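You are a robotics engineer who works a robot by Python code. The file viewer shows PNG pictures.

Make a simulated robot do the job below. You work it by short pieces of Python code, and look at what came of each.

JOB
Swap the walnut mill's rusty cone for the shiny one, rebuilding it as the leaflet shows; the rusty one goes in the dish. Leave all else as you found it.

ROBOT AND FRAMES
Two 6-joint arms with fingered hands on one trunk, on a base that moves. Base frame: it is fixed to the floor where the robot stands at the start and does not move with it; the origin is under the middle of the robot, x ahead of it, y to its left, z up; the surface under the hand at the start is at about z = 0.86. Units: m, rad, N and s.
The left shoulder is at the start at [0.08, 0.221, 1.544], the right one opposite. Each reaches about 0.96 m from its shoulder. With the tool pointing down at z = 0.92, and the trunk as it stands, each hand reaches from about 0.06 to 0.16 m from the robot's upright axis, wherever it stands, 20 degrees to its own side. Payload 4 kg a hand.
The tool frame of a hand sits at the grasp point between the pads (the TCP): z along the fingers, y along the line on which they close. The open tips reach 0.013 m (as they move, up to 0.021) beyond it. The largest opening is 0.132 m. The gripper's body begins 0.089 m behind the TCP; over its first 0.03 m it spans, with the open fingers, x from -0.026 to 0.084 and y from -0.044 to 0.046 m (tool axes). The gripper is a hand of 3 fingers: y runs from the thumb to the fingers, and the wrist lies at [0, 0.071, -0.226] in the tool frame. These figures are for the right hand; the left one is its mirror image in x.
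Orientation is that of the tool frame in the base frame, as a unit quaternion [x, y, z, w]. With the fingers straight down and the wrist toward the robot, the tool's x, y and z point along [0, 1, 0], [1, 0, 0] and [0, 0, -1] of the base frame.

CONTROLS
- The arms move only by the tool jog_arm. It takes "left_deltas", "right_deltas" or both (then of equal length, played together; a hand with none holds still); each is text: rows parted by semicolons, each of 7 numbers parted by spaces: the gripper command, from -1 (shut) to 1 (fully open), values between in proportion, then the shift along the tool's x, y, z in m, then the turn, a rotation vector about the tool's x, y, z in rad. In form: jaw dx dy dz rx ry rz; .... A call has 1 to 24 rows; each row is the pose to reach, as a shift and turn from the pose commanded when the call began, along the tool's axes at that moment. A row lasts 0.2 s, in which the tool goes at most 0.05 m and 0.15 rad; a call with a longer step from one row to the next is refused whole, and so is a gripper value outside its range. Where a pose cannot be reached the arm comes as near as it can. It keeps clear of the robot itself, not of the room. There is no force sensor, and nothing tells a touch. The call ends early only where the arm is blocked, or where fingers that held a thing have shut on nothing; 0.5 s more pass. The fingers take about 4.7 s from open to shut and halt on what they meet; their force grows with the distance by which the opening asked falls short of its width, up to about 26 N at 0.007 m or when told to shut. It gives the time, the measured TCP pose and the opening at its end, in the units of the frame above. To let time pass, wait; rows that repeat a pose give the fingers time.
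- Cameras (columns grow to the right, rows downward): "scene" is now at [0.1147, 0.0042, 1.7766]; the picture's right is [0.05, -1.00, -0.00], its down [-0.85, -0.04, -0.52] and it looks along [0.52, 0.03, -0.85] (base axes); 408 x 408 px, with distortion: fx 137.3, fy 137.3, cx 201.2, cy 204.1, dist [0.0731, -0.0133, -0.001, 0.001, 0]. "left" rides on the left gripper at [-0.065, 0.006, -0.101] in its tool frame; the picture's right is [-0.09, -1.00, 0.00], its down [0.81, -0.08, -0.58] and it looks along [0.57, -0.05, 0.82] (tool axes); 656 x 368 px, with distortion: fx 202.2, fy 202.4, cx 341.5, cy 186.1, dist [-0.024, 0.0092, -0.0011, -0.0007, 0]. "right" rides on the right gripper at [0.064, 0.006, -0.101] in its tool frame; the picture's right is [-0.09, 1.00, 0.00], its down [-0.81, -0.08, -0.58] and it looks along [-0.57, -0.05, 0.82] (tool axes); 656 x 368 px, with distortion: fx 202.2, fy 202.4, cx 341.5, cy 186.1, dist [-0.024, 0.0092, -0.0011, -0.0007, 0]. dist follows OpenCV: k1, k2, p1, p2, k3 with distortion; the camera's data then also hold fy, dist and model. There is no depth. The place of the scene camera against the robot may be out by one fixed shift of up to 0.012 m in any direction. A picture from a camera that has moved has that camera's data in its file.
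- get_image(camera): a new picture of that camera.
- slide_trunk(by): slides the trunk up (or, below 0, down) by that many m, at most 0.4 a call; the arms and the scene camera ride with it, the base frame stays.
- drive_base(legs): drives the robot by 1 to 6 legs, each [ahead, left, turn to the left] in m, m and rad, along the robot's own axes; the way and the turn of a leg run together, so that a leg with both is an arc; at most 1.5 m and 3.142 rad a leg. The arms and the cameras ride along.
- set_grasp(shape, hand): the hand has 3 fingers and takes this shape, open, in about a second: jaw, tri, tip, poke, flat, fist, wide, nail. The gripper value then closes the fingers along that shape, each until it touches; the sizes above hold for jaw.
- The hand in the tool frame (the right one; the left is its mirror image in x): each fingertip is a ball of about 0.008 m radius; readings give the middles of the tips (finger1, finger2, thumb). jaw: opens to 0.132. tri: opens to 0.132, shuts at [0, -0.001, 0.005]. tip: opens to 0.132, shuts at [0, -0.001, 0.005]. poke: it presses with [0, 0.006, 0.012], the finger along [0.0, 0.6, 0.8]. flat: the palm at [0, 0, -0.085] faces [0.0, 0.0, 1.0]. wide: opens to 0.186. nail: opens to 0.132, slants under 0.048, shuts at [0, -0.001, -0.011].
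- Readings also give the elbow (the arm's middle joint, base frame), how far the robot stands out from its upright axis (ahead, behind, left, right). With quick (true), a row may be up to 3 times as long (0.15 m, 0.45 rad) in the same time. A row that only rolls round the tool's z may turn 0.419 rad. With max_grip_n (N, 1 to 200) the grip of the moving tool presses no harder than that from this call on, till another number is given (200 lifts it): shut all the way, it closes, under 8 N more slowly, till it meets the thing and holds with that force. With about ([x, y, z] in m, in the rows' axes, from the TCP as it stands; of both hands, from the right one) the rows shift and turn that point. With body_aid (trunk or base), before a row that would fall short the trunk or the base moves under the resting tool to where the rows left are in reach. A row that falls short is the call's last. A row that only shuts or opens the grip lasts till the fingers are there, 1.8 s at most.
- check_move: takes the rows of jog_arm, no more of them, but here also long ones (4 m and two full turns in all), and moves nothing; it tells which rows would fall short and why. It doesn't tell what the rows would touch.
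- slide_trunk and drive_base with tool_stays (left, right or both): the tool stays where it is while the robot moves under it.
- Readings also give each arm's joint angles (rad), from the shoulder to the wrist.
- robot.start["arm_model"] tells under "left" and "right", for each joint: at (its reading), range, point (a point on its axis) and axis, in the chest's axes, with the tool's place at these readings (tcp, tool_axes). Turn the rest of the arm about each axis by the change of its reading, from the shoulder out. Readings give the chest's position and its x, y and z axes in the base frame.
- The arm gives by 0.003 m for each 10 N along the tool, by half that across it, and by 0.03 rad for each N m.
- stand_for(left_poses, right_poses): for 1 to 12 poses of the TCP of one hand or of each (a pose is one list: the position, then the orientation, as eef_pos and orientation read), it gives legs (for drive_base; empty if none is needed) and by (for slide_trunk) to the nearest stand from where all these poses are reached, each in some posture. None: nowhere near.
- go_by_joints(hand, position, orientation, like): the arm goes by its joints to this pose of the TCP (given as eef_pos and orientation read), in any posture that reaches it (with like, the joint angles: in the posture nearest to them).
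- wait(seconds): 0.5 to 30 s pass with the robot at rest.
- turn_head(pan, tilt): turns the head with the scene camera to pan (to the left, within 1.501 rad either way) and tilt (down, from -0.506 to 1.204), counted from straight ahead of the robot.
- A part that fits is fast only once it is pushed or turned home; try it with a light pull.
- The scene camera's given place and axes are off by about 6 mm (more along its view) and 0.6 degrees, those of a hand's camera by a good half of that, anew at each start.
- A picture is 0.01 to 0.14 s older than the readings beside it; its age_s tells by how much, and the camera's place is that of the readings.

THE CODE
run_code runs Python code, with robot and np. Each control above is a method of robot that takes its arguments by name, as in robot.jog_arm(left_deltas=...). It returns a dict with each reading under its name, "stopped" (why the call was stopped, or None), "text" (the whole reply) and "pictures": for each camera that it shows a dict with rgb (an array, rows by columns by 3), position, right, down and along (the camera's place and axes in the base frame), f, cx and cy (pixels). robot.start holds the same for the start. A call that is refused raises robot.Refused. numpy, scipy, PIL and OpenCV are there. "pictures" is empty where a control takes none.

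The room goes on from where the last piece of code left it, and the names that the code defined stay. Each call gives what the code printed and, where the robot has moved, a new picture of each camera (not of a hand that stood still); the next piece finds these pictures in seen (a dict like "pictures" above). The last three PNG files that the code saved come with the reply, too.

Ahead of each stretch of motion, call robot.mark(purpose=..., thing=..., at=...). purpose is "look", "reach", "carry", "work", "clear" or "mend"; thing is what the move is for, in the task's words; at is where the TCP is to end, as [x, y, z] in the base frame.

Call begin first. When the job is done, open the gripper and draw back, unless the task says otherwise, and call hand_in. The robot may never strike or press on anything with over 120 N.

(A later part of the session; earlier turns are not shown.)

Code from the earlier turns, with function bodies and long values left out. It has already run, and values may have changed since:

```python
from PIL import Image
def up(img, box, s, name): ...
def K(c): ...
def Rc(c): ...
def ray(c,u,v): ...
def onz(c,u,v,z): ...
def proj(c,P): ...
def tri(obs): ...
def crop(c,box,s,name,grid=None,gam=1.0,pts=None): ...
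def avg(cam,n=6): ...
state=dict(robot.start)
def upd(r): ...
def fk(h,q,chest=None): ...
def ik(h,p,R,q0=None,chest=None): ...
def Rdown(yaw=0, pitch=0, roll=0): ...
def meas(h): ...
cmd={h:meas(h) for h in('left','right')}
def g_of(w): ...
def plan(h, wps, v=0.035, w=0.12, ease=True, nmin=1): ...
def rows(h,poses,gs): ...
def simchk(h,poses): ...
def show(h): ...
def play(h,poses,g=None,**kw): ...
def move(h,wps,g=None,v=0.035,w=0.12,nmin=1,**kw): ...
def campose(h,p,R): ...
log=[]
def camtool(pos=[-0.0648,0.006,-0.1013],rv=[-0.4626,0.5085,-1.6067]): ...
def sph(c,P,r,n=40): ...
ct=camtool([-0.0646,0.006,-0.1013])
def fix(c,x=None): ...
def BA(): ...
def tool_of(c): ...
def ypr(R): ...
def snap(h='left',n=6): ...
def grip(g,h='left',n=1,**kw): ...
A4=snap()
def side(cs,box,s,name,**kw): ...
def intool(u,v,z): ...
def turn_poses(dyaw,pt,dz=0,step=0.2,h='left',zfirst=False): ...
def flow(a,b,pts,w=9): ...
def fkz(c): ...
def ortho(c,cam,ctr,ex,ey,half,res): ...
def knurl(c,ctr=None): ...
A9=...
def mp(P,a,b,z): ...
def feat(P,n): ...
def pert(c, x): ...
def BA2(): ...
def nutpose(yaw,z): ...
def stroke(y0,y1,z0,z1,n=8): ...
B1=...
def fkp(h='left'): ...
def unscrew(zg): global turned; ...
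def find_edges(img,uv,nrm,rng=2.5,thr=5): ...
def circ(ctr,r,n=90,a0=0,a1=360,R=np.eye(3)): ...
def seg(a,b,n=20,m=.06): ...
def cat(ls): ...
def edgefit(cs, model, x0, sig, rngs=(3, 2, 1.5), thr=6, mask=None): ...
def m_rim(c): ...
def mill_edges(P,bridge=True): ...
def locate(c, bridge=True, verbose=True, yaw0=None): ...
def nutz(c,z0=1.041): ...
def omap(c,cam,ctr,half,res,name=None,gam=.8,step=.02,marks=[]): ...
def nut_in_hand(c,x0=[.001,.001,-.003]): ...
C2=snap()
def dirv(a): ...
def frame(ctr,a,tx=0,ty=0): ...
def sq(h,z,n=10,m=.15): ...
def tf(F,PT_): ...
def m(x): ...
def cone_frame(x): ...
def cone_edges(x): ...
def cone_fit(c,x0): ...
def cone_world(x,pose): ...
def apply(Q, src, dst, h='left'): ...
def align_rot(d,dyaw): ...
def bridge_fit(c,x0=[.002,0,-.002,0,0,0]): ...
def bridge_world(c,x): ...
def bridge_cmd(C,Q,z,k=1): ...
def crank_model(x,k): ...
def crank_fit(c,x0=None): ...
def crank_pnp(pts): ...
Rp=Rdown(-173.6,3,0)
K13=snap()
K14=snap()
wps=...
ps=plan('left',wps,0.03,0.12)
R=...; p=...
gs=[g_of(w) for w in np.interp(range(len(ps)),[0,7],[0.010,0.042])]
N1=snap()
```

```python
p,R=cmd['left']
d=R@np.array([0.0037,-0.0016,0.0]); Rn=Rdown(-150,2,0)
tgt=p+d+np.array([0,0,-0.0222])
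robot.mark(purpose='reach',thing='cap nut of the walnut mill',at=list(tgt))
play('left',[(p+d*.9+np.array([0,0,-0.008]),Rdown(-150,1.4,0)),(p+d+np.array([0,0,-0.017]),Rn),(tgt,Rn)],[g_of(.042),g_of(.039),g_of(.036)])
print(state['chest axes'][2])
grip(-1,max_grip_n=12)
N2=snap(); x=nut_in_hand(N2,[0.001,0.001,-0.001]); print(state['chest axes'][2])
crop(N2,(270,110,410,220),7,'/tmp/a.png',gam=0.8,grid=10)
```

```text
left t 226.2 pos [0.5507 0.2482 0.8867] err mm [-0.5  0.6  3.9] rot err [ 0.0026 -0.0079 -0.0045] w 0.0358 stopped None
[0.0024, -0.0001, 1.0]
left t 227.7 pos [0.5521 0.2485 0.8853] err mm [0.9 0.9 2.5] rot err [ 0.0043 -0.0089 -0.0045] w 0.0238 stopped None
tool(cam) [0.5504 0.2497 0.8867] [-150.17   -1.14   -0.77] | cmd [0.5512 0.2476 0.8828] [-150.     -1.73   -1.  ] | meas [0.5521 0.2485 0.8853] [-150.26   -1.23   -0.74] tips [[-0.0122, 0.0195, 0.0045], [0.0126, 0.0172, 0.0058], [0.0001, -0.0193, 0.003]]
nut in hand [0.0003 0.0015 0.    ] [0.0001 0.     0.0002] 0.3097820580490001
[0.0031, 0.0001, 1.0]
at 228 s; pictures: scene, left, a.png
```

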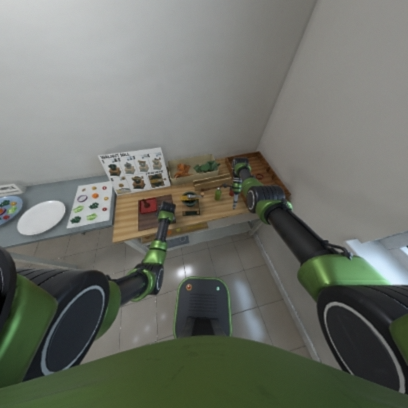

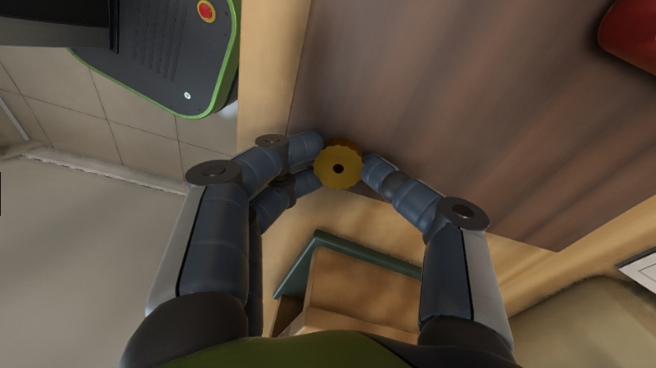

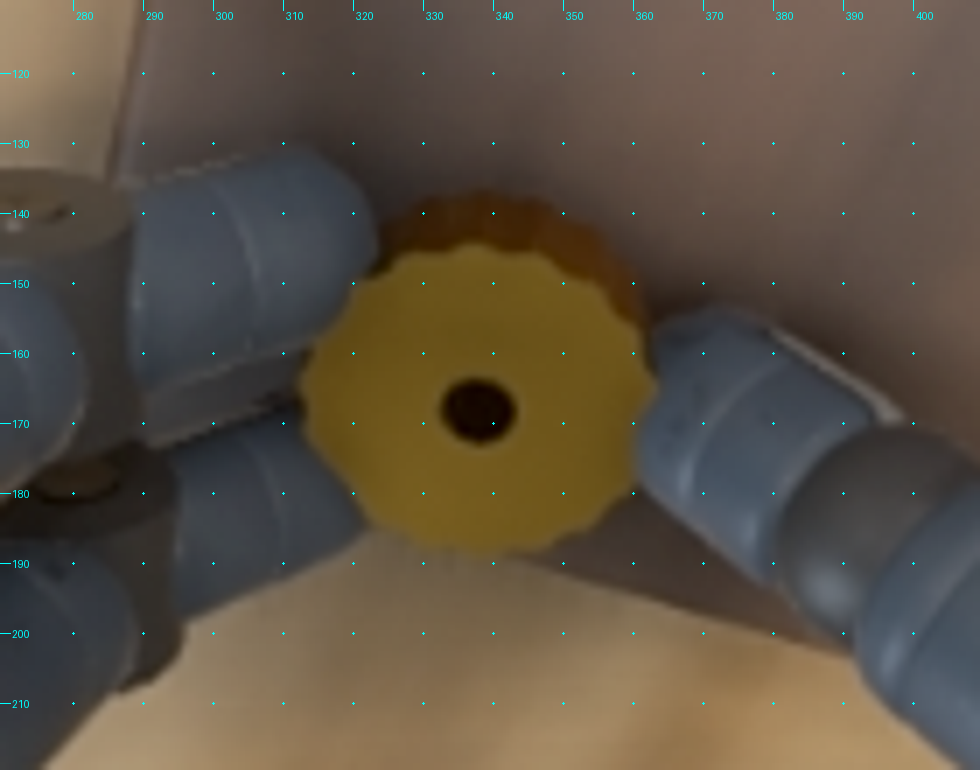

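```python
side([A9,B1],(130,60,470,300),2.5,'/tmp/a.png',gam=0.8)
for c in (A9,B1): locate(c); print(c['cmd'][0],ypr(c['cmd'][1]),c['meas'][0],c['w'],c['q'])
p,R=cmd['left']
Y0=-84
Rh=Rdown(Y0,1.4,0)
wps=[(p+np.array([0,0,.012]),R),(p+np.array([0,0,.08]),Rdown(-138,1.4,0)),(np.array([0.570,0.225,1.04]),Rdown(-118,1.4,0)),(np.array([0.622,0.158,1.064]),Rdown(-96,1.4,0)),(np.array([0.6485,0.1195,1.054]),Rh)]
ps=plan('left',wps,0.028,0.11)
for p_,R_ in ps: print(p_.round(4),ypr(R_))
print(simchk('left',ps))
```

```text
located [0.6467 0.1207 1.037 ] [-79.2    0.37   0.35] mill yaw 6.07 res 0.15 e [-0.0003 -0.0008 -0.0007  0.0006 -0.0094  0.    ]
[0.6465 0.1199 1.042 ] [-79.  -0.  -0.] [0.6489 0.1199 1.037 ] 0.023 [-0.29, 0.649, 0.0, 1.025, -0.668, -1.953, -1.258]
located [0.6456 0.1206 1.0393] [-78.17   0.69   0.02] mill yaw 6.96 res 0.13 e [-0.0005 -0.0004 -0.0004  0.0012 -0.01   -0.    ]
[0.6467 0.1205 1.04  ] [-78.   0.   0.] [0.6464 0.1184 1.0386] 0.0226 [-0.288, 0.644, 0.0, 1.042, -0.661, -1.967, -1.248]
[0.5512 0.2476 0.8961] [-149.77   -1.72   -1.  ]
[0.5512 0.2476 0.9232] [-145.06   -1.45   -0.99]
[0.5512 0.2476 0.95  ] [-140.36   -1.17   -0.96]
[0.5519 0.2469 0.9758] [-135.01   -0.99   -0.99]
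[0.5562 0.2416 1.0031] [-129.     -0.88   -1.09]
[0.5633 0.2331 1.027 ] [-123.     -0.76   -1.17]
[0.5714 0.2232 1.0417] [-117.     -0.64   -1.25]
[0.5833 0.2084 1.0513] [-111.     -0.5    -1.31]
[0.5988 0.1888 1.059 ] [-105.     -0.36   -1.35]
[0.6147 0.1678 1.0634] [-99.    -0.22  -1.38]
[0.6288 0.1485 1.0633] [-93.    -0.07  -1.4 ]
[0.642  0.1293 1.0581] [-87.     0.07  -1.4 ]
[0.6485 0.1195 1.054 ] [-84.     0.15  -1.39]
n 13 maxerr 0.0000 qmin [-0.28  0.1   0.    1.08 -0.7  -1.93 -2.48] qmax [-0.01  0.64  0.    1.68 -0.39 -0.98 -1.36]
True
at 228 s; pictures: a.png
```

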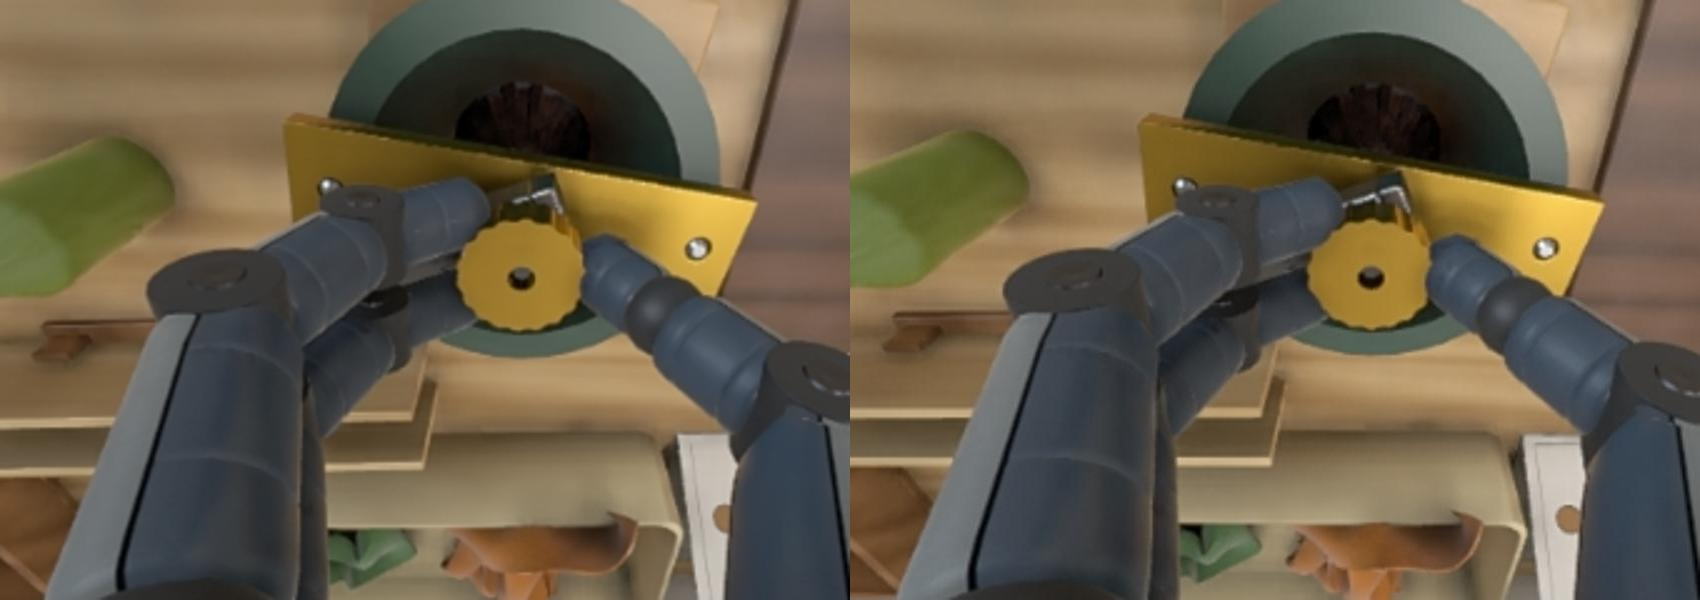

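```python
robot.mark(purpose='carry',thing='cap nut of the walnut mill',at=[0.648,0.1205,1.044])
p,R=cmd['left']
Rh=Rdown(-80,1.4,0)
wps=[(p+np.array([0,0,.012]),R),(p+np.array([0,0,.08]),Rdown(-138,1.4,0)),(np.array([0.570,0.225,1.04]),Rdown(-116,1.4,0)),(np.array([0.622,0.158,1.066]),Rdown(-93,1.4,0)),(np.array([0.648,0.1205,1.055]),Rh)]
ps=plan('left',wps,0.028,0.11); ps=[(p+np.array([0,0,.004]),R)]+ps
assert simchk('left',ps)
play('left',ps)
N3=snap(); cam,_=locate(N3); x=nut_in_hand(N3,[0.0003,0.0015,0]); print(state['chest axes'][2])
p,R=N3['loc']; print('nut top centre',p+R@x,'axis err',(p+R@x-np.array([0.6473,0.1194,0]))[:2])
crop(N3,(250,80,430,220),6,'/tmp/a.png',gam=0.8,grid=10)
```

```text
n 15 maxerr 0.0000 qmin [-0.28  0.1   0.    1.06 -0.71 -1.96 -2.48] qmax [-0.01  0.66  0.    1.68 -0.39 -0.95 -1.3 ]
left t 231.3 pos [0.6462 0.1196 1.0558] err mm [-1.8 -0.9  0.8] rot err [0.0021 0.0023 0.0017] w 0.0219 stopped None
tool(cam) [0.6452 0.1221 1.057 ] [-79.98   0.06  -1.21] | cmd [0.648  0.1205 1.055 ] [-80.     0.24  -1.38] | meas [0.6462 0.1196 1.0558] [-79.9    0.11  -1.26] tips [[-0.0122, 0.0195, 0.0045], [0.0126, 0.0172, 0.0058], [0.0003, -0.019, 0.0044]]
located [0.6463 0.1222 1.0559] [-79.99   0.64  -1.27] mill yaw 6.89 res 0.22 e [ 0.0011  0.0001 -0.0012 -0.0011 -0.01   -0.    ]
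nut in hand [0.0002 0.0015 0.0001] [0.0002 0.     0.0003] 0.30861330580213925
[0.0039, -0.0003, 1.0]
nut top centre [0.6467 0.1207 1.0557] axis err [-0.0006  0.0013]
at 231 s; pictures: scene, left, a.png
```

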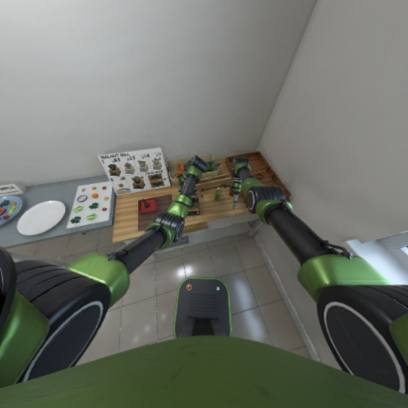

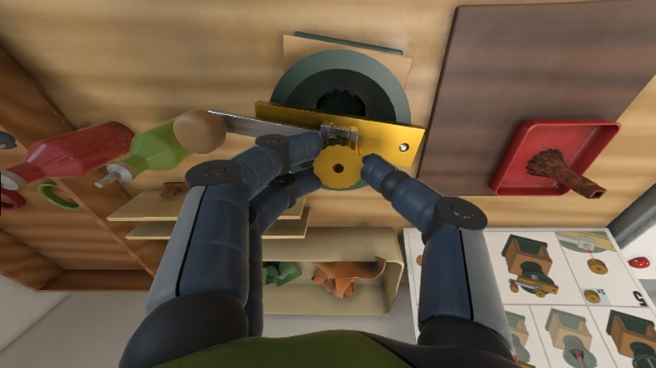

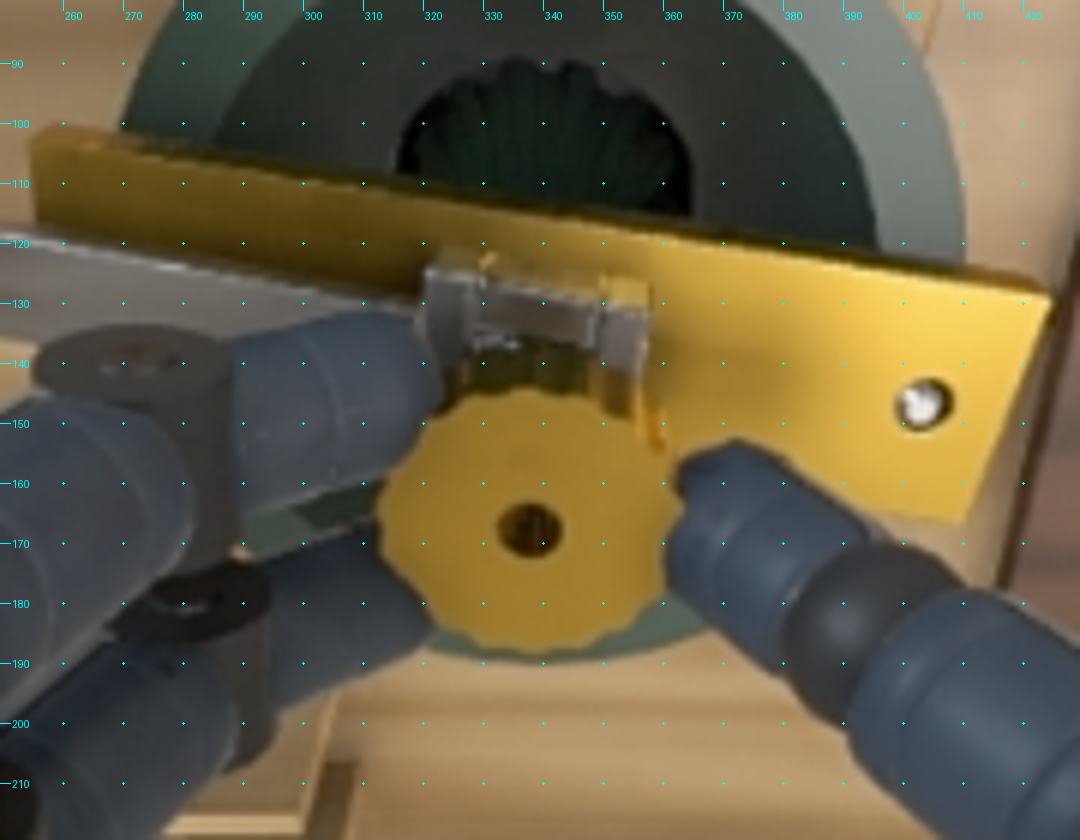

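```python
AXM3=np.array([0.6473,0.1194,0])
def nuterr(c,z0=None):
    locate(c,verbose=False); p,R=c['loc']
    x0=[0.0003,0.0015,0] if z0 is None else list(R.T@(AXM3+np.array([0,0,z0])-p))
    cam=fix(ct); m=lambda x:[(cam,*cat([circ(x[:3],.01484,144),circ(x[:3],.00315,30)]))]
    x,sd,res,uv=edgefit([c],m,x0,[.003]*3,(4,3,2,2))
    e=p+R@x-AXM3; print('nut in hand',(x*1e3).round(1),'err/z',(e*1e3).round(1),'tcp',(p*1e3).round(1),ypr(R),'res %.2f'%res); return e
names=[k for k in globals() if len(k)<=3 and k[0] in 'AB' and k[1:].isdigit()]
for k in names:
    c=globals()[k]
    if isinstance(c,dict) and 'cmd' in c:
        print(k,c['cmd'][0],round(ypr(c['cmd'][1])[0]),c['w'],end=' ')
        try: nuterr(c,1.041)
        except Exception as e: print(e)
nuterr(N3)
```

```text
A1 [0.625 0.33  1.085] -152 0.1319 nut in hand [199.5  77.7  49. ] err/z [   0.5   -2.1 1039.4] tcp [ 623.7  330.1 1088. ] [-152.23   -0.04   -0.11] res 0.12
A2 [0.646 0.116 1.058] -174 0.0556 nut in hand [-2.2 -3.7 22.3] err/z [   0.2    0.1 1039.7] tcp [ 644.1  117.2 1062. ] [-173.78   -0.19   -0.85] res 0.30
A3 [0.6483 0.1191 1.038 ] -174 0.0444 nut in hand [ 0.   1.  -4.1] err/z [  -0.     0.5 1040.5] tcp [ 648.3  120.  1036.4] [-174.32    0.27   -0.39] res 0.27
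A4 [0.6483 0.1191 1.038 ] -174 0.0221 nut in hand [ 0.4  1.3 -3.2] err/z [  -0.1   -0.2 1039.3] tcp [ 648.5  119.7 1036.1] [-174.36    0.32   -0.35] res 0.24
A5 [0.6483 0.1191 1.044 ] -174 0.0229 nut in hand [ 0.6  1.5 -2.5] err/z [  -0.2   -0.3 1039.2] tcp [ 648.6  119.8 1036.7] [-174.37    0.24   -0.29] res 0.31
A6 [0.6476 0.1199 1.0395] -129 0.0234 nut in hand [ 0.8  1.4 -3.1] err/z [   0.4   -0.3 1039.6] tcp [ 648.   120.7 1036.5] [-129.34    0.37    0.24] res 0.24
A7 [0.6476 0.1199 1.0465] -129 0.0233 nut in hand [ 0.7  1.4 -2.5] err/z [   0.2   -0.2 1040. ] tcp [ 647.9  120.7 1037.5] [-129.1     0.08    0.34] res 0.26
A8 [0.6476 0.1199 1.0465] -129 0.0229 nut in hand [ 0.8  1.4 -2.1] err/z [   0.3   -0.3 1039.9] tcp [ 647.8  120.7 1037.8] [-129.04    0.07    0.39] res 0.27
A9 [0.6465 0.1199 1.042 ] -79 0.023 nut in hand [ 0.4  1.4 -3.1] err/z [   0.1    0.  1040.1] tcp [ 646.7  120.7 1037. ] [-79.2    0.37   0.35] res 0.21
A10 [0.6465 0.1199 1.051 ] -79 0.0212 nut in hand [ 0.8  1.7 -0. ] err/z [   0.5    0.1 1039.3] tcp [ 646.7  121.  1039.2] [-79.25   1.18   0.29] res 0.25
A11 [0.6483 0.1189 1.036 ] 179 0.0415 nut in hand [ 0.7  2.8 -7.2] err/z [  -0.3    0.3 1040.5] tcp [ 649.9  120.3 1033.4] [178.83   0.77   0.13] res 0.29
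B0 [0.6486 0.1196 1.0375] 178 0.0222 nut in hand [ 2.   1.  -0.5] err/z [  -0.3   -0.6 1039.2] tcp [ 648.1  120.8 1038.7] [177.84   0.16  -0.33] res 0.24
B1 [0.6467 0.1205 1.04  ] -78 0.0226 nut in hand [ 1.7  1.3 -0.6] err/z [   0.3    0.2 1039.9] tcp [ 645.6  120.6 1039.3] [-78.17   0.69   0.02] res 0.24
B2 [0.6467 0.1205 1.0435] -78 0.022 nut in hand [1.6 1.7 0.1] err/z [   0.2    0.1 1040. ] tcp [ 645.6  120.9 1040.1] [-78.22   0.46  -0.04] res 0.26
B3 [0.6467 0.1205 1.043 ] -78 0.0223 nut in hand [2.4 0.3 0.5] err/z [   0.4    0.2 1040. ] tcp [ 645.3  119.4 1040.5] [-77.91   0.58   0.25] res 0.24
B4 [0.6467 0.1205 1.0433] -78 0.0217 nut in hand [ 3.2  1.  -1.6] err/z [   0.1   -0.2 1041.3] tcp [ 644.1  119.6 1039.7] [-77.88   0.52   0.3 ] res 0.25
B5 [0.6482 0.121  1.0456] -78 0.0203 nut in hand [2.8 2.  1. ] err/z [   0.4    0.  1041.5] tcp [ 644.5  120.8 1042.5] [-78.11   0.26   0.22] res 0.26
B6 [0.6482 0.121  1.0457] -78 0.0225 nut in hand [1.7 0.8 7.9] err/z [   1.6    1.4 1041.4] tcp [ 647.   121.3 1049.3] [-78.08   0.52   0.17] res 0.60
nut in hand [0.2 1.5 0.1] err/z [  -0.6    1.3 1055.7] tcp [ 646.3  122.2 1055.9] [-79.99   0.64  -1.27] res 0.31
at 231 s; pictures: none, as the robot has not moved
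```

```python
p,R=cmd['left']
play('left',[(p+np.array([0.0008,-0.0012,-0.003]),R),(p+np.array([0.0008,-0.0012,-0.0055]),R)])
N4=snap(); nuterr(N4); print(state['chest axes'][2])
```

```text
left t 232.0 pos [0.6467 0.1202 1.0501] err mm [-2.1  0.9  0.6] rot err [ 0.0002  0.0021 -0.0003] w 0.0223 stopped None
tool(cam) [0.6479 0.1211 1.0517] [-80.03   0.14  -1.25] | cmd [0.6488 0.1193 1.0495] [-80.     0.24  -1.38] | meas [0.6467 0.1202 1.0501] [-80.01   0.12  -1.37] tips [[-0.0122, 0.0195, 0.0045], [0.0126, 0.0172, 0.0058], [0.0003, -0.019, 0.0044]]
nut in hand [0.6 1.3 0.8] err/z [   0.8    0.5 1049.8] tcp [ 647.3  121.1 1050.6] [-80.04   0.54  -1.23] res 0.26
[0.0039, -0.0003, 1.0]
at 232 s; pictures: scene, left
```

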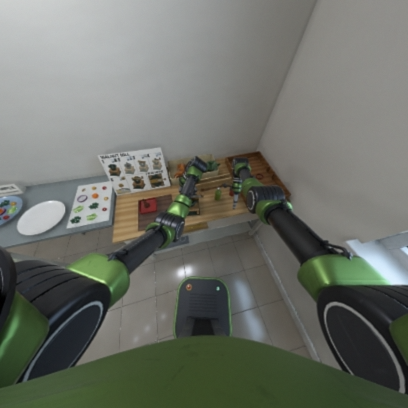

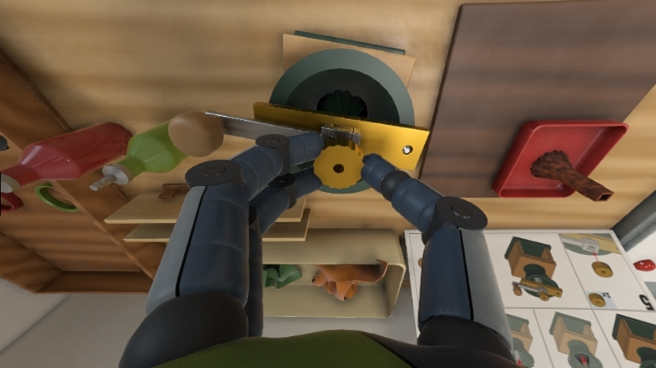

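```python
p,R=cmd['left']
play('left',[(p+np.array([-0.0002,-0.0003,-0.002]),R),(p+np.array([-0.0002,-0.0003,-0.0045]),R),(p+np.array([-0.0002,-0.0003,-0.007]),R)])
N5=snap(); nuterr(N5); print(state['chest axes'][2])
side([N4,N5],(300,120,380,200),10,'/tmp/a.png',gam=0.7,grid=10)
```

```text
left t 233.2 pos [0.6472 0.1191 1.0433] err mm [-1.4  0.1  0.8] rot err [ 0.0002  0.0021 -0.0003] w 0.0223 stopped None
tool(cam) [0.6473 0.1204 1.0444] [-80.03   0.15  -1.36] | cmd [0.6486 0.119  1.0425] [-80.     0.24  -1.38] | meas [0.6472 0.1191 1.0433] [-80.01   0.12  -1.37] tips [[-0.0122, 0.0195, 0.0045], [0.0126, 0.0172, 0.0058], [0.0003, -0.019, 0.0044]]
nut in hand [0.5 1.3 0.6] err/z [   0.7    0.3 1043.7] tcp [ 647.3  120.9 1044.2] [-80.05   0.6   -1.25] res 0.27
[0.0039, -0.0003, 1.0]
at 233 s; pictures: scene, left, a.png
```

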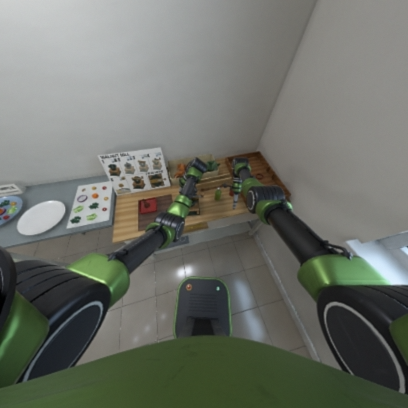

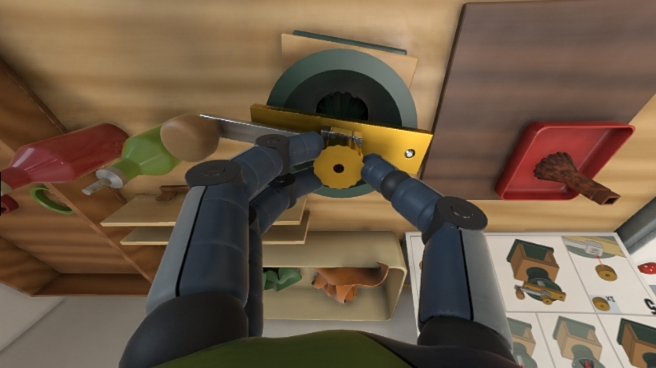

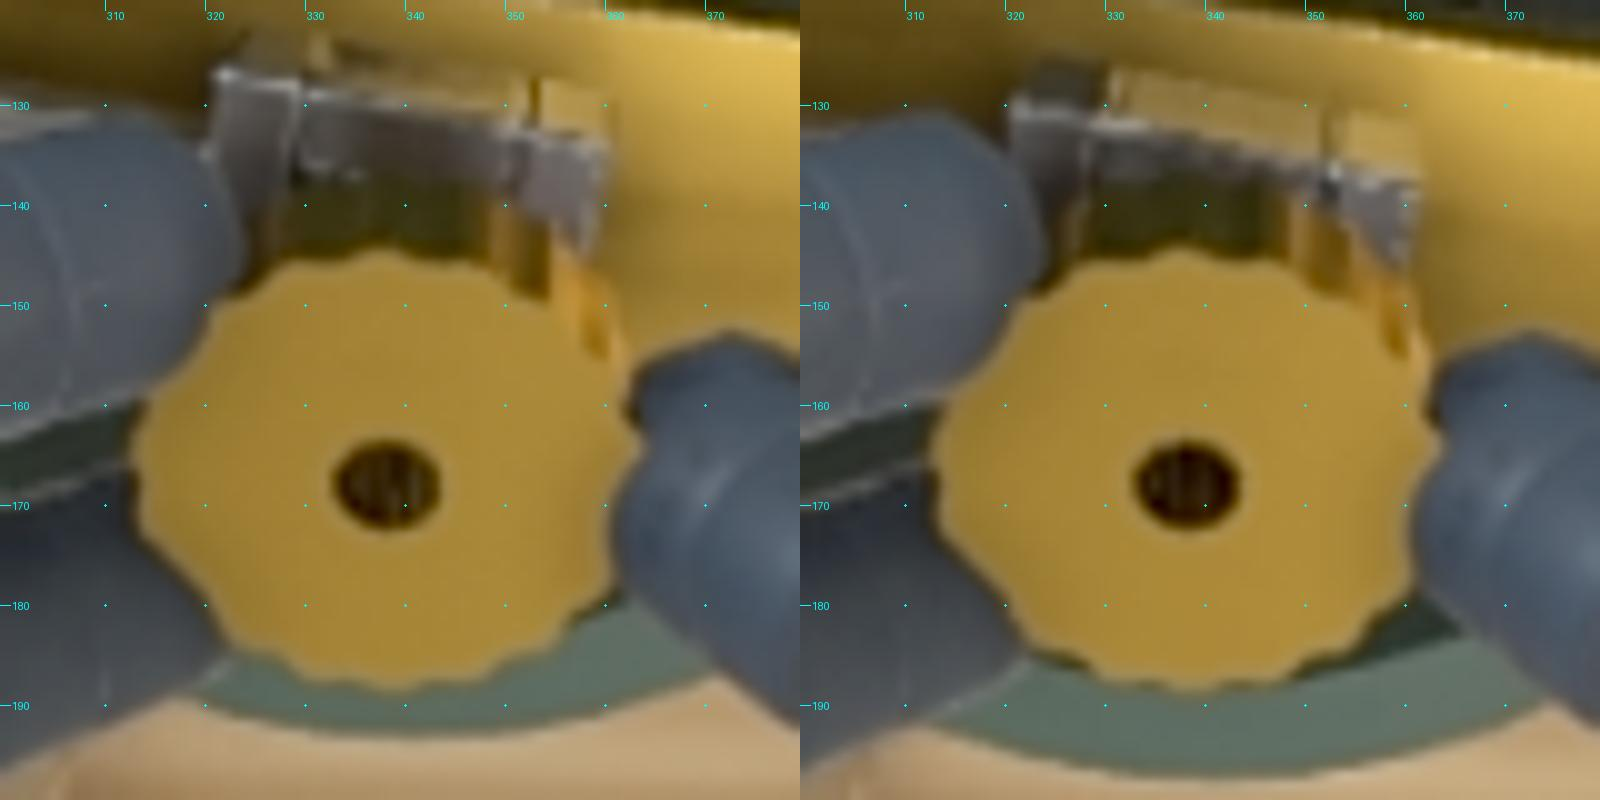

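```python
p,R=cmd['left']
play('left',[(p+np.array([0,-0.0001,-0.0028]),R)])
N6=snap(); nuterr(N6); print(state['chest axes'][2],fkp())
side([N5,N6,B1],(305,125,375,195),8,'/tmp/a.png',gam=0.7,grid=10)
# cmd-to-actual offsets at other yaws, from the unscrewing log
for c in log:
    if abs(c['cmd'][0][0]-.648)<.004 and abs(c['cmd'][0][1]-.119)<.004 and c['cmd'][0][2]<1.06 and 'loc' in c:
        print(round(ypr(c['cmd'][1])[0]),c['cmd'][0],((c['loc'][0]-c['cmd'][0])*1e3).round(1),c['w'])
```

```text
left t 233.6 pos [0.6486 0.1192 1.0418] err mm [-0.   0.3  2.1] rot err [0.0001 0.0022 0.0017] w 0.0223 stopped None
tool(cam) [0.6477 0.1195 1.0422] [-80.04   0.18  -1.3 ] | cmd [0.6486 0.1189 1.0397] [-80.     0.24  -1.38] | meas [0.6486 0.1192 1.0418] [-79.9    0.12  -1.37] tips [[-0.0122, 0.0195, 0.0045], [0.0126, 0.0172, 0.0058], [0.0003, -0.019, 0.0044]]
nut in hand [ 0.1  1.1 -0.2] err/z [   0.4    0.2 1042.3] tcp [ 647.4  120.7 1042. ] [-80.06   0.66  -1.31] res 0.25
[0.004, -0.0003, 1.0] [0.6478 0.1198 1.0422]
-174 [0.646 0.116 1.058] [-1.9  1.2  4. ] 0.0556
-174 [0.6483 0.1191 1.038 ] [-0.   0.9 -1.6] 0.0444
-174 [0.6483 0.1191 1.038 ] [ 0.2  0.6 -1.9] 0.0221
-174 [0.6483 0.1191 1.044 ] [ 0.3  0.7 -7.3] 0.0229
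-129 [0.6476 0.1199 1.0395] [ 0.3  0.8 -3. ] 0.0234
-129 [0.6476 0.1199 1.0465] [ 0.3  0.9 -9. ] 0.0233
-129 [0.6476 0.1199 1.0465] [ 0.2  0.8 -8.7] 0.0229
-79 [0.6465 0.1199 1.042 ] [ 0.2  0.9 -5. ] 0.023
-79 [0.6465 0.1199 1.051 ] [  0.2   1.1 -11.8] 0.0212
179 [0.6483 0.1189 1.036 ] [ 1.5  1.4 -2.6] 0.0415
178 [0.6486 0.1196 1.0375] [-0.5  1.2  1.2] 0.0222
-78 [0.6467 0.1205 1.04  ] [-1.1  0.  -0.7] 0.0226
-78 [0.6467 0.1205 1.0435] [-1.2  0.4 -3.4] 0.022
-78 [0.6467 0.1205 1.043 ] [-1.4 -1.2 -2.5] 0.0223
-78 [0.6467 0.1205 1.0422] [-3.  -1.4 -2.6] 0.0222
-78 [0.6467 0.1205 1.0415] [-2.6 -1.  -2.4] 0.0229
-78 [0.6467 0.1205 1.0433] [-2.7 -0.9 -3.6] 0.0217
-78 [0.6482 0.121  1.0442] [-4.  -0.4 -3.1] 0.0194
-78 [0.6482 0.121  1.0456] [-3.7 -0.2 -3.1] 0.0203
-78 [0.6482 0.121  1.0435] [-3.4 -0.7 -2.4] 0.0201
-78 [0.6482 0.121  1.0442] [-2.6 -0.7 -2.3] 0.0196
-78 [0.6482 0.121  1.0457] [-1.2  0.3  3.6] 0.0225
-173 [0.6473 0.1194 1.03  ] [-2.2  1.6  0.8] 0.0454
-173 [0.6489 0.1194 1.0068] [-1.4  2.   1.2] 0.0454
-173 [0.6489 0.1194 1.0068] [-1.6  1.9  0.6] 0.0291
-173 [0.6489 0.1194 1.0135] [-1.5  1.6  0.7] 0.0295
-161 [0.6508 0.1192 1.035 ] [-2.   0.7  1.5] 0.0336
-161 [0.6508 0.1192 1.0055] [-1.7  1.4  2. ] 0.0336
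-161 [0.6508 0.1192 1.0055] [-1.6  1.1  1.4] 0.0099
-161 [0.6508 0.1192 1.022 ] [-1.5  1.5  0.4] 0.0099
-156 [0.6504 0.1192 1.055 ] [-2.   2.   1.8] 0.0102
-156 [0.6504 0.1192 1.0055] [-1.5  1.4  1.7] 0.0101
-156 [0.6504 0.1192 1.0055] [-1.5  1.6  1.9] 0.0358
-173 [0.6486 0.1201 1.0354] [-2.5  1.1  1.6] 0.031
-173 [0.6495 0.1205 1.0229] [-1.4  1.5  2. ] 0.031
-173 [0.6485 0.1204 1.0114] [-1.3  1.7  2.7] 0.031
-173 [0.6484 0.1203 1.0029] [-1.8  2.   4.3] 0.0311
-173 [0.6484 0.1203 1.0054] [-1.6  1.6  0.8] 0.0455
-174 [0.6491 0.1173 1.048 ] [-2.   4.3  2.5] 0.0081
-174 [0.6496 0.1161 1.035 ] [-2.1  3.2  3.3] 0.0089
-174 [0.6496 0.1161 1.0325] [-1.8  3.5  5.3] 0.007
-80 [0.648  0.1205 1.055 ] [-1.7  1.7  0.9] 0.0219
-80 [0.6488 0.1193 1.0495] [-1.5  1.8  1.1] 0.0223
-80 [0.6486 0.119  1.0425] [-1.3  1.9  1.7] 0.0223
-80 [0.6486 0.1189 1.0397] [-1.2  1.8  2.3] 0.0223
at 234 s; pictures: scene, a.png
```

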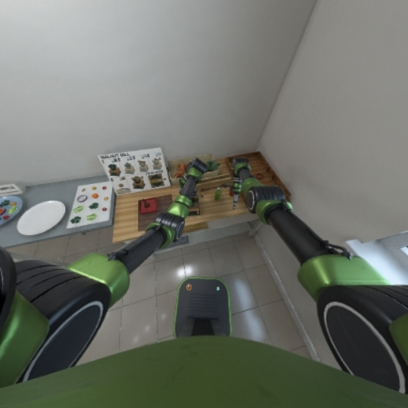

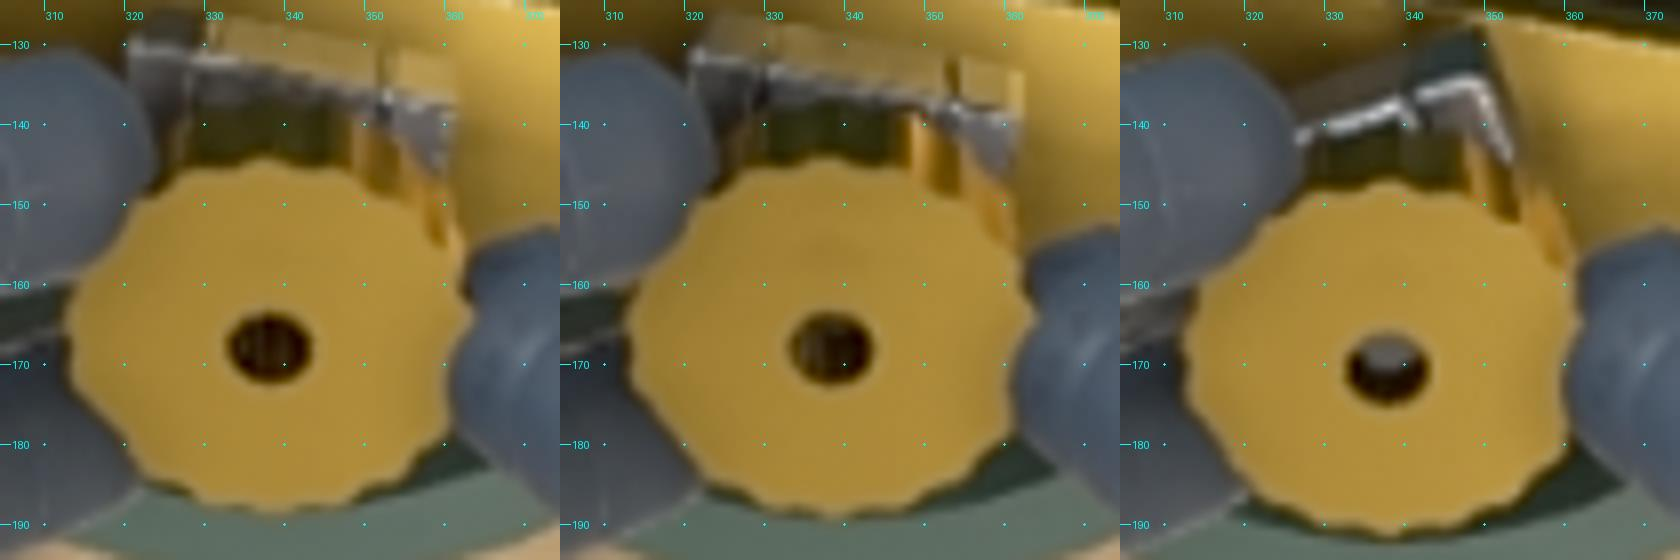

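```python
uns=[c for c in log if abs(c['cmd'][0][0]-.648)<.004 and abs(c['cmd'][0][1]-.119)<.004 and 'loc' in c and round(ypr(c['cmd'][1])[0])==-78]
print(len(uns))
ims=[]
for row in (uns[:5],uns[5:10],uns[10:]+[N3,N4,N5,N6]):
    side(row,(318,150,358,190),8,'/tmp/_r.jpg',gam=0.55); ims.append(np.array(Image.open('/tmp/_r.jpg')))
Image.fromarray(np.vstack(ims)).save('/tmp/a.png')
for c in uns: nutz(c)
nutz(N5,1.044); nutz(N6,1.042)
```

```text
11
[0.6456 0.1206 1.0393] [-78.17   0.69   0.02] mill yaw 6.96 nut [1040.41   -0.11   14.82    3.14] 0.24
[0.6456 0.1209 1.0401] [-78.22   0.46  -0.04] mill yaw 6.80 nut [1040.49   -0.06   14.79    3.18] 0.26
[0.6453 0.1194 1.0405] [-77.91   0.58   0.25] mill yaw 6.93 nut [1040.77   -0.03   14.79    3.13] 0.23
[0.6438 0.119  1.0396] [-78.37   0.37  -0.07] mill yaw 6.74 nut [1040.99   -0.1    14.82    3.11] 0.24
[0.6442 0.1195 1.0391] [-78.24   0.41   0.29] mill yaw 6.96 nut [1041.23    0.04   14.86    3.14] 0.23
[0.6441 0.1196 1.0397] [-77.88   0.52   0.3 ] mill yaw 6.89 nut [1041.51    0.18   14.87    3.15] 0.23
[0.6443 0.1206 1.0411] [-77.99   0.13  -0.02] mill yaw 6.78 nut [1041.94   -0.04   14.83    3.13] 0.23
[0.6445 0.1208 1.0425] [-78.11   0.26   0.22] mill yaw 6.76 nut [1042.18    0.05   14.79    3.09] 0.24
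[0.6448 0.1203 1.0411] [-78.09   0.48   0.57] mill yaw 6.72 nut [1042.42    0.26   14.84    3.13] 0.24
[0.6456 0.1203 1.0419] [-77.86   0.54   0.75] mill yaw 6.88 nut [1042.68    0.18   14.84    3.12] 0.22
[0.647  0.1213 1.0493] [-78.08   0.52   0.17] mill yaw 6.90 nut [1044.14   -0.91   14.4     3.46] 0.59
[0.6473 0.1209 1.0442] [-80.05   0.6   -1.25] mill yaw 6.89 nut [1045.01   -0.15   14.67    3.09] 0.3
[0.6474 0.1207 1.042 ] [-80.06   0.66  -1.31] mill yaw 6.80 nut [1043.01   -0.09   14.76    3.13] 0.26
at 234 s; pictures: a.png
```

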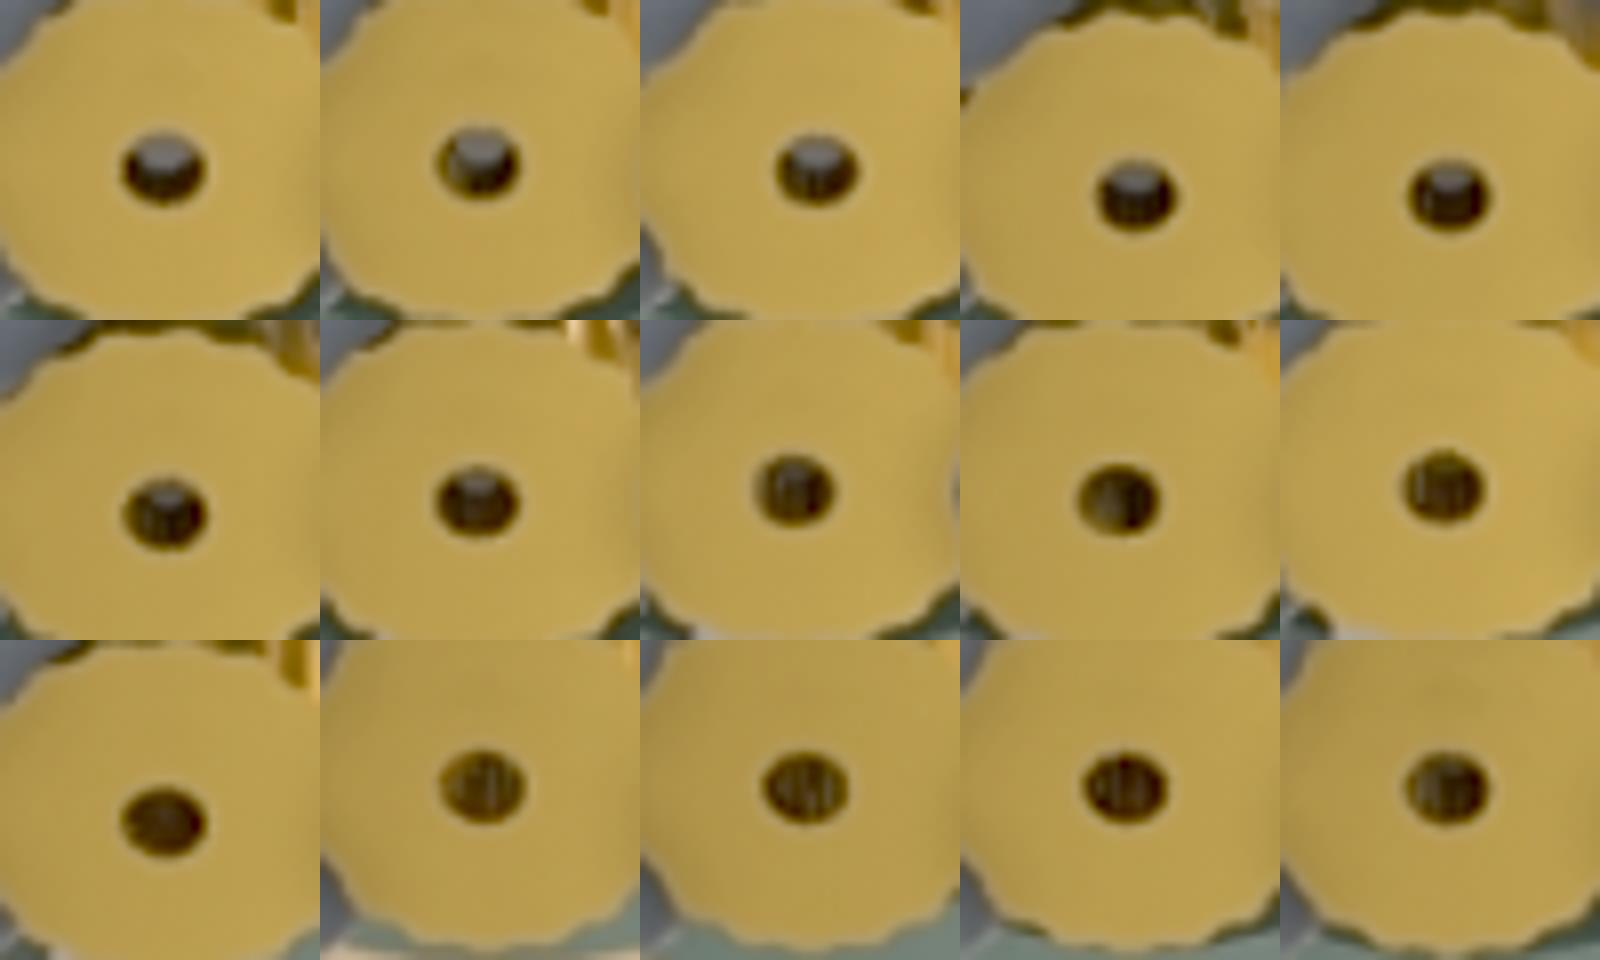

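```python
AX2=np.array([0.6490,0.1176]); OFF=np.array([0.0003,0.0013,0])
def np2(yaw,z,pitch=1.4):
    R=Rdown(yaw,pitch,0); o=R@OFF; return (np.array([AX2[0]-o[0],AX2[1]-o[1],z]),R)
def stroke2(y0,y1,z0,z1,n=8):
    wt=np.ones(n);wt[0]=wt[-1]=.5; s=np.cumsum(wt)/wt.sum()
    return [np2(y0+(y1-y0)*t,z0+(z1-z0)*t) for t in s]
ps=stroke2(-80,-182,1.0384,1.038,14)
print(simchk('left',ps))
try:
    r=robot.check_move(left_deltas=rows('left',stroke2(-80,-182,1.0384,1.038,8),[-1]*8)); print(r['text'][:600])
except Exception as e: print(e)
```

```text
n 14 maxerr 0.0000 qmin [-0.29  0.38  0.    1.04 -0.68 -1.9  -2.97] qmax [-0.2   0.64  0.    1.46 -0.11 -1.18 -1.33]
True
every row is in reach
left fingertips at the last pose, as now bent (base frame): [[0.63, 0.13, 1.036], [0.631, 0.106, 1.035], [0.668, 0.117, 1.035]]
at 234 s; pictures: scene
```

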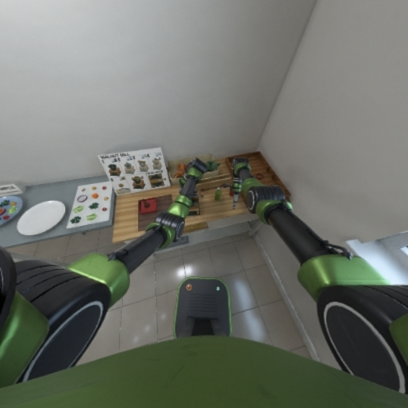

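```python
robot.mark(purpose='work',thing='cap nut of the walnut mill (screw on)',at=list(ps[-1][0]))
play('left',ps)
screwed=102
N7=snap(); nuterr(N7); nutz(N7,1.0425); print(state['chest axes'][2],fkp(),knurl(N6),knurl(N7))
side([N7,A4],(290,110,390,290),5,'/tmp/a.png',gam=0.7,grid=10)
```

```text
left t 237.0 pos [0.6483 0.1174 1.0406] err mm [-2.  -0.5  2.6] rot err [-0.0019 -0.006   0.001 ] w 0.0228 stopped None
tool(cam) [0.6481 0.117  1.0427] [178.1   -0.91  -0.05] | cmd [0.6503 0.1179 1.038 ] [178.    -1.4    0.05] | meas [0.6483 0.1174 1.0406] [178.05  -1.05  -0.06] tips [[-0.0122, 0.0179, 0.0038], [0.0122, 0.0171, 0.0035], [0.0003, -0.0202, 0.0034]]
nut in hand [ 0.4  0.8 -0.3] err/z [  -0.    -0.8 1041.7] tcp [ 648.1  118.9 1041.5] [178.09  -0.87  -0.45] res 0.27
[0.6481 0.1189 1.0415] [178.09  -0.87  -0.45] mill yaw 6.91 nut [1043.13    0.04   14.65    3.2 ] 0.22
[0.0031, -0.0004, 1.0] [0.6486 0.1171 1.0416] (474, np.float32(3.3)) (121, np.float32(-6.2))
at 237 s; pictures: scene, left, a.png
```

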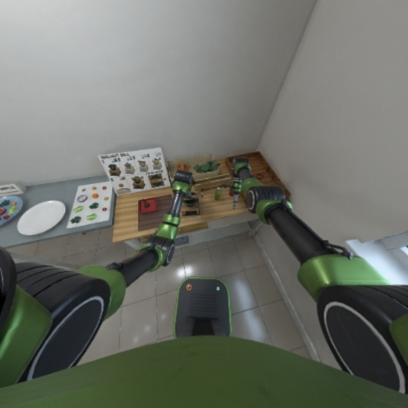

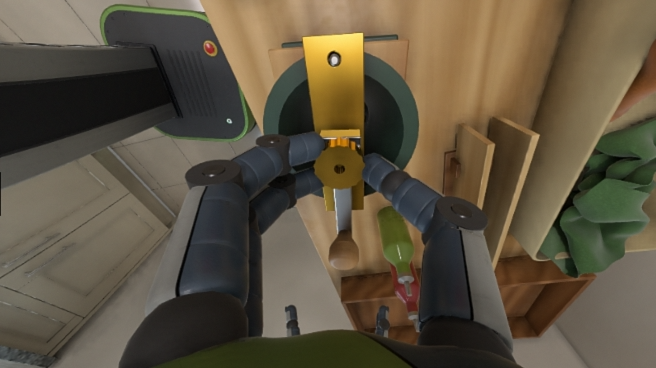

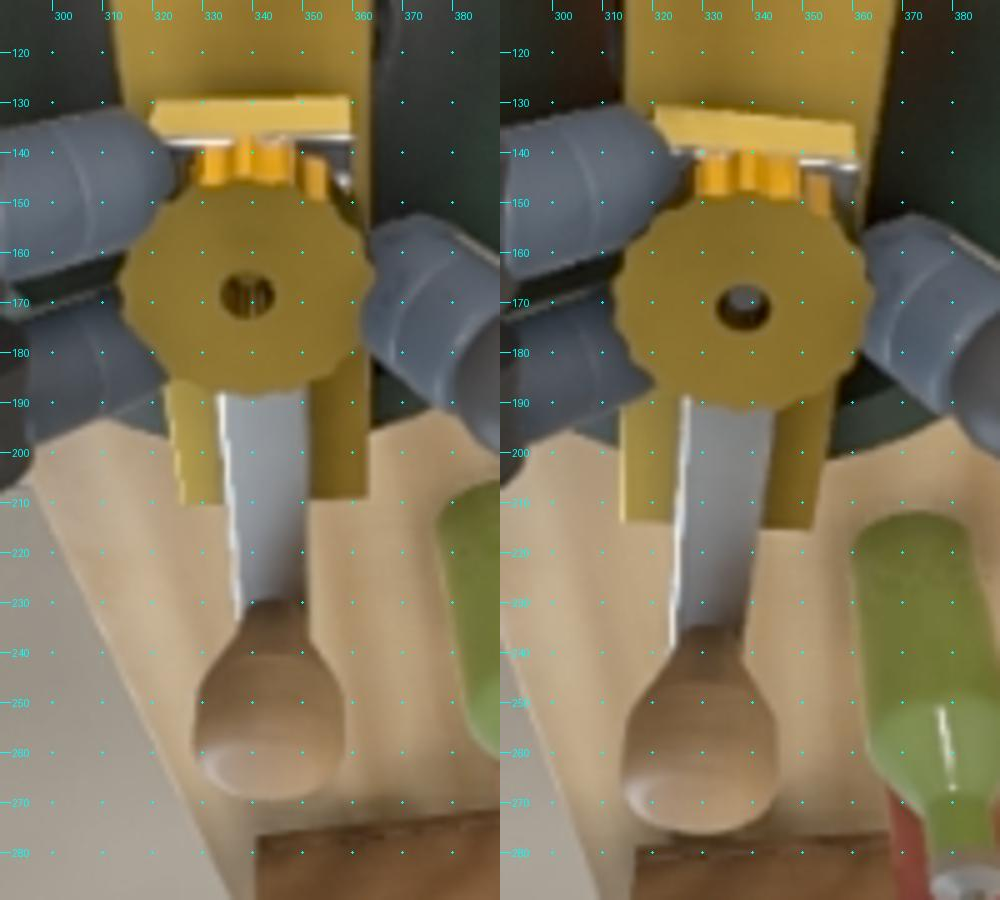

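```python
go=g_of(0.035)
robot.mark(purpose='work',thing='cap nut of the walnut mill (screw on)',at=list(np2(-78,1.040)[0]))
a=np2(-182,1.0395)
bk=stroke2(-182,-78,1.040,1.040,7)
try:
    play('left',[a,a]+bk,[-1,go]+[go]*7)
    N8=snap(); nuterr(N8,1.0425); nutz(N8,1.0425); print(state['chest axes'][2],fkp())
    crop(N8,(160,80,430,230),5,'/tmp/a.png',gam=0.7,grid=10)
except robot.Refused as e: print('refused',e)
```

```text
left t 239.9 pos [0.6468 0.1189 1.0415] err mm [-1.6  0.1  1.5] rot err [ 0.0028 -0.0051  0.0031] w 0.0354 stopped None
tool(cam) [0.6467 0.1199 1.0424] [-77.84   0.57  -1.12] | cmd [0.6484 0.1188 1.04  ] [-78.     0.29  -1.37] | meas [0.6468 0.1189 1.0415] [-77.83   0.59  -1.21] tips [[-0.0124, 0.0252, 0.0054], [0.0118, 0.0249, 0.0059], [0.0006, -0.0261, 0.004]]
nut in hand [ 0.4  1.2 -0.8] err/z [   0.1   -0.  1042.5] tcp [ 646.8  120.4 1041.7] [-77.86   1.05  -0.95] res 0.24
[0.6468 0.1204 1.0417] [-77.86   1.05  -0.95] mill yaw 6.89 nut [1042.63    0.09   14.89    3.11] 0.25
[0.0038, -0.0003, 1.0] [0.6471 0.1198 1.0419]
at 240 s; pictures: scene, left, a.png
```

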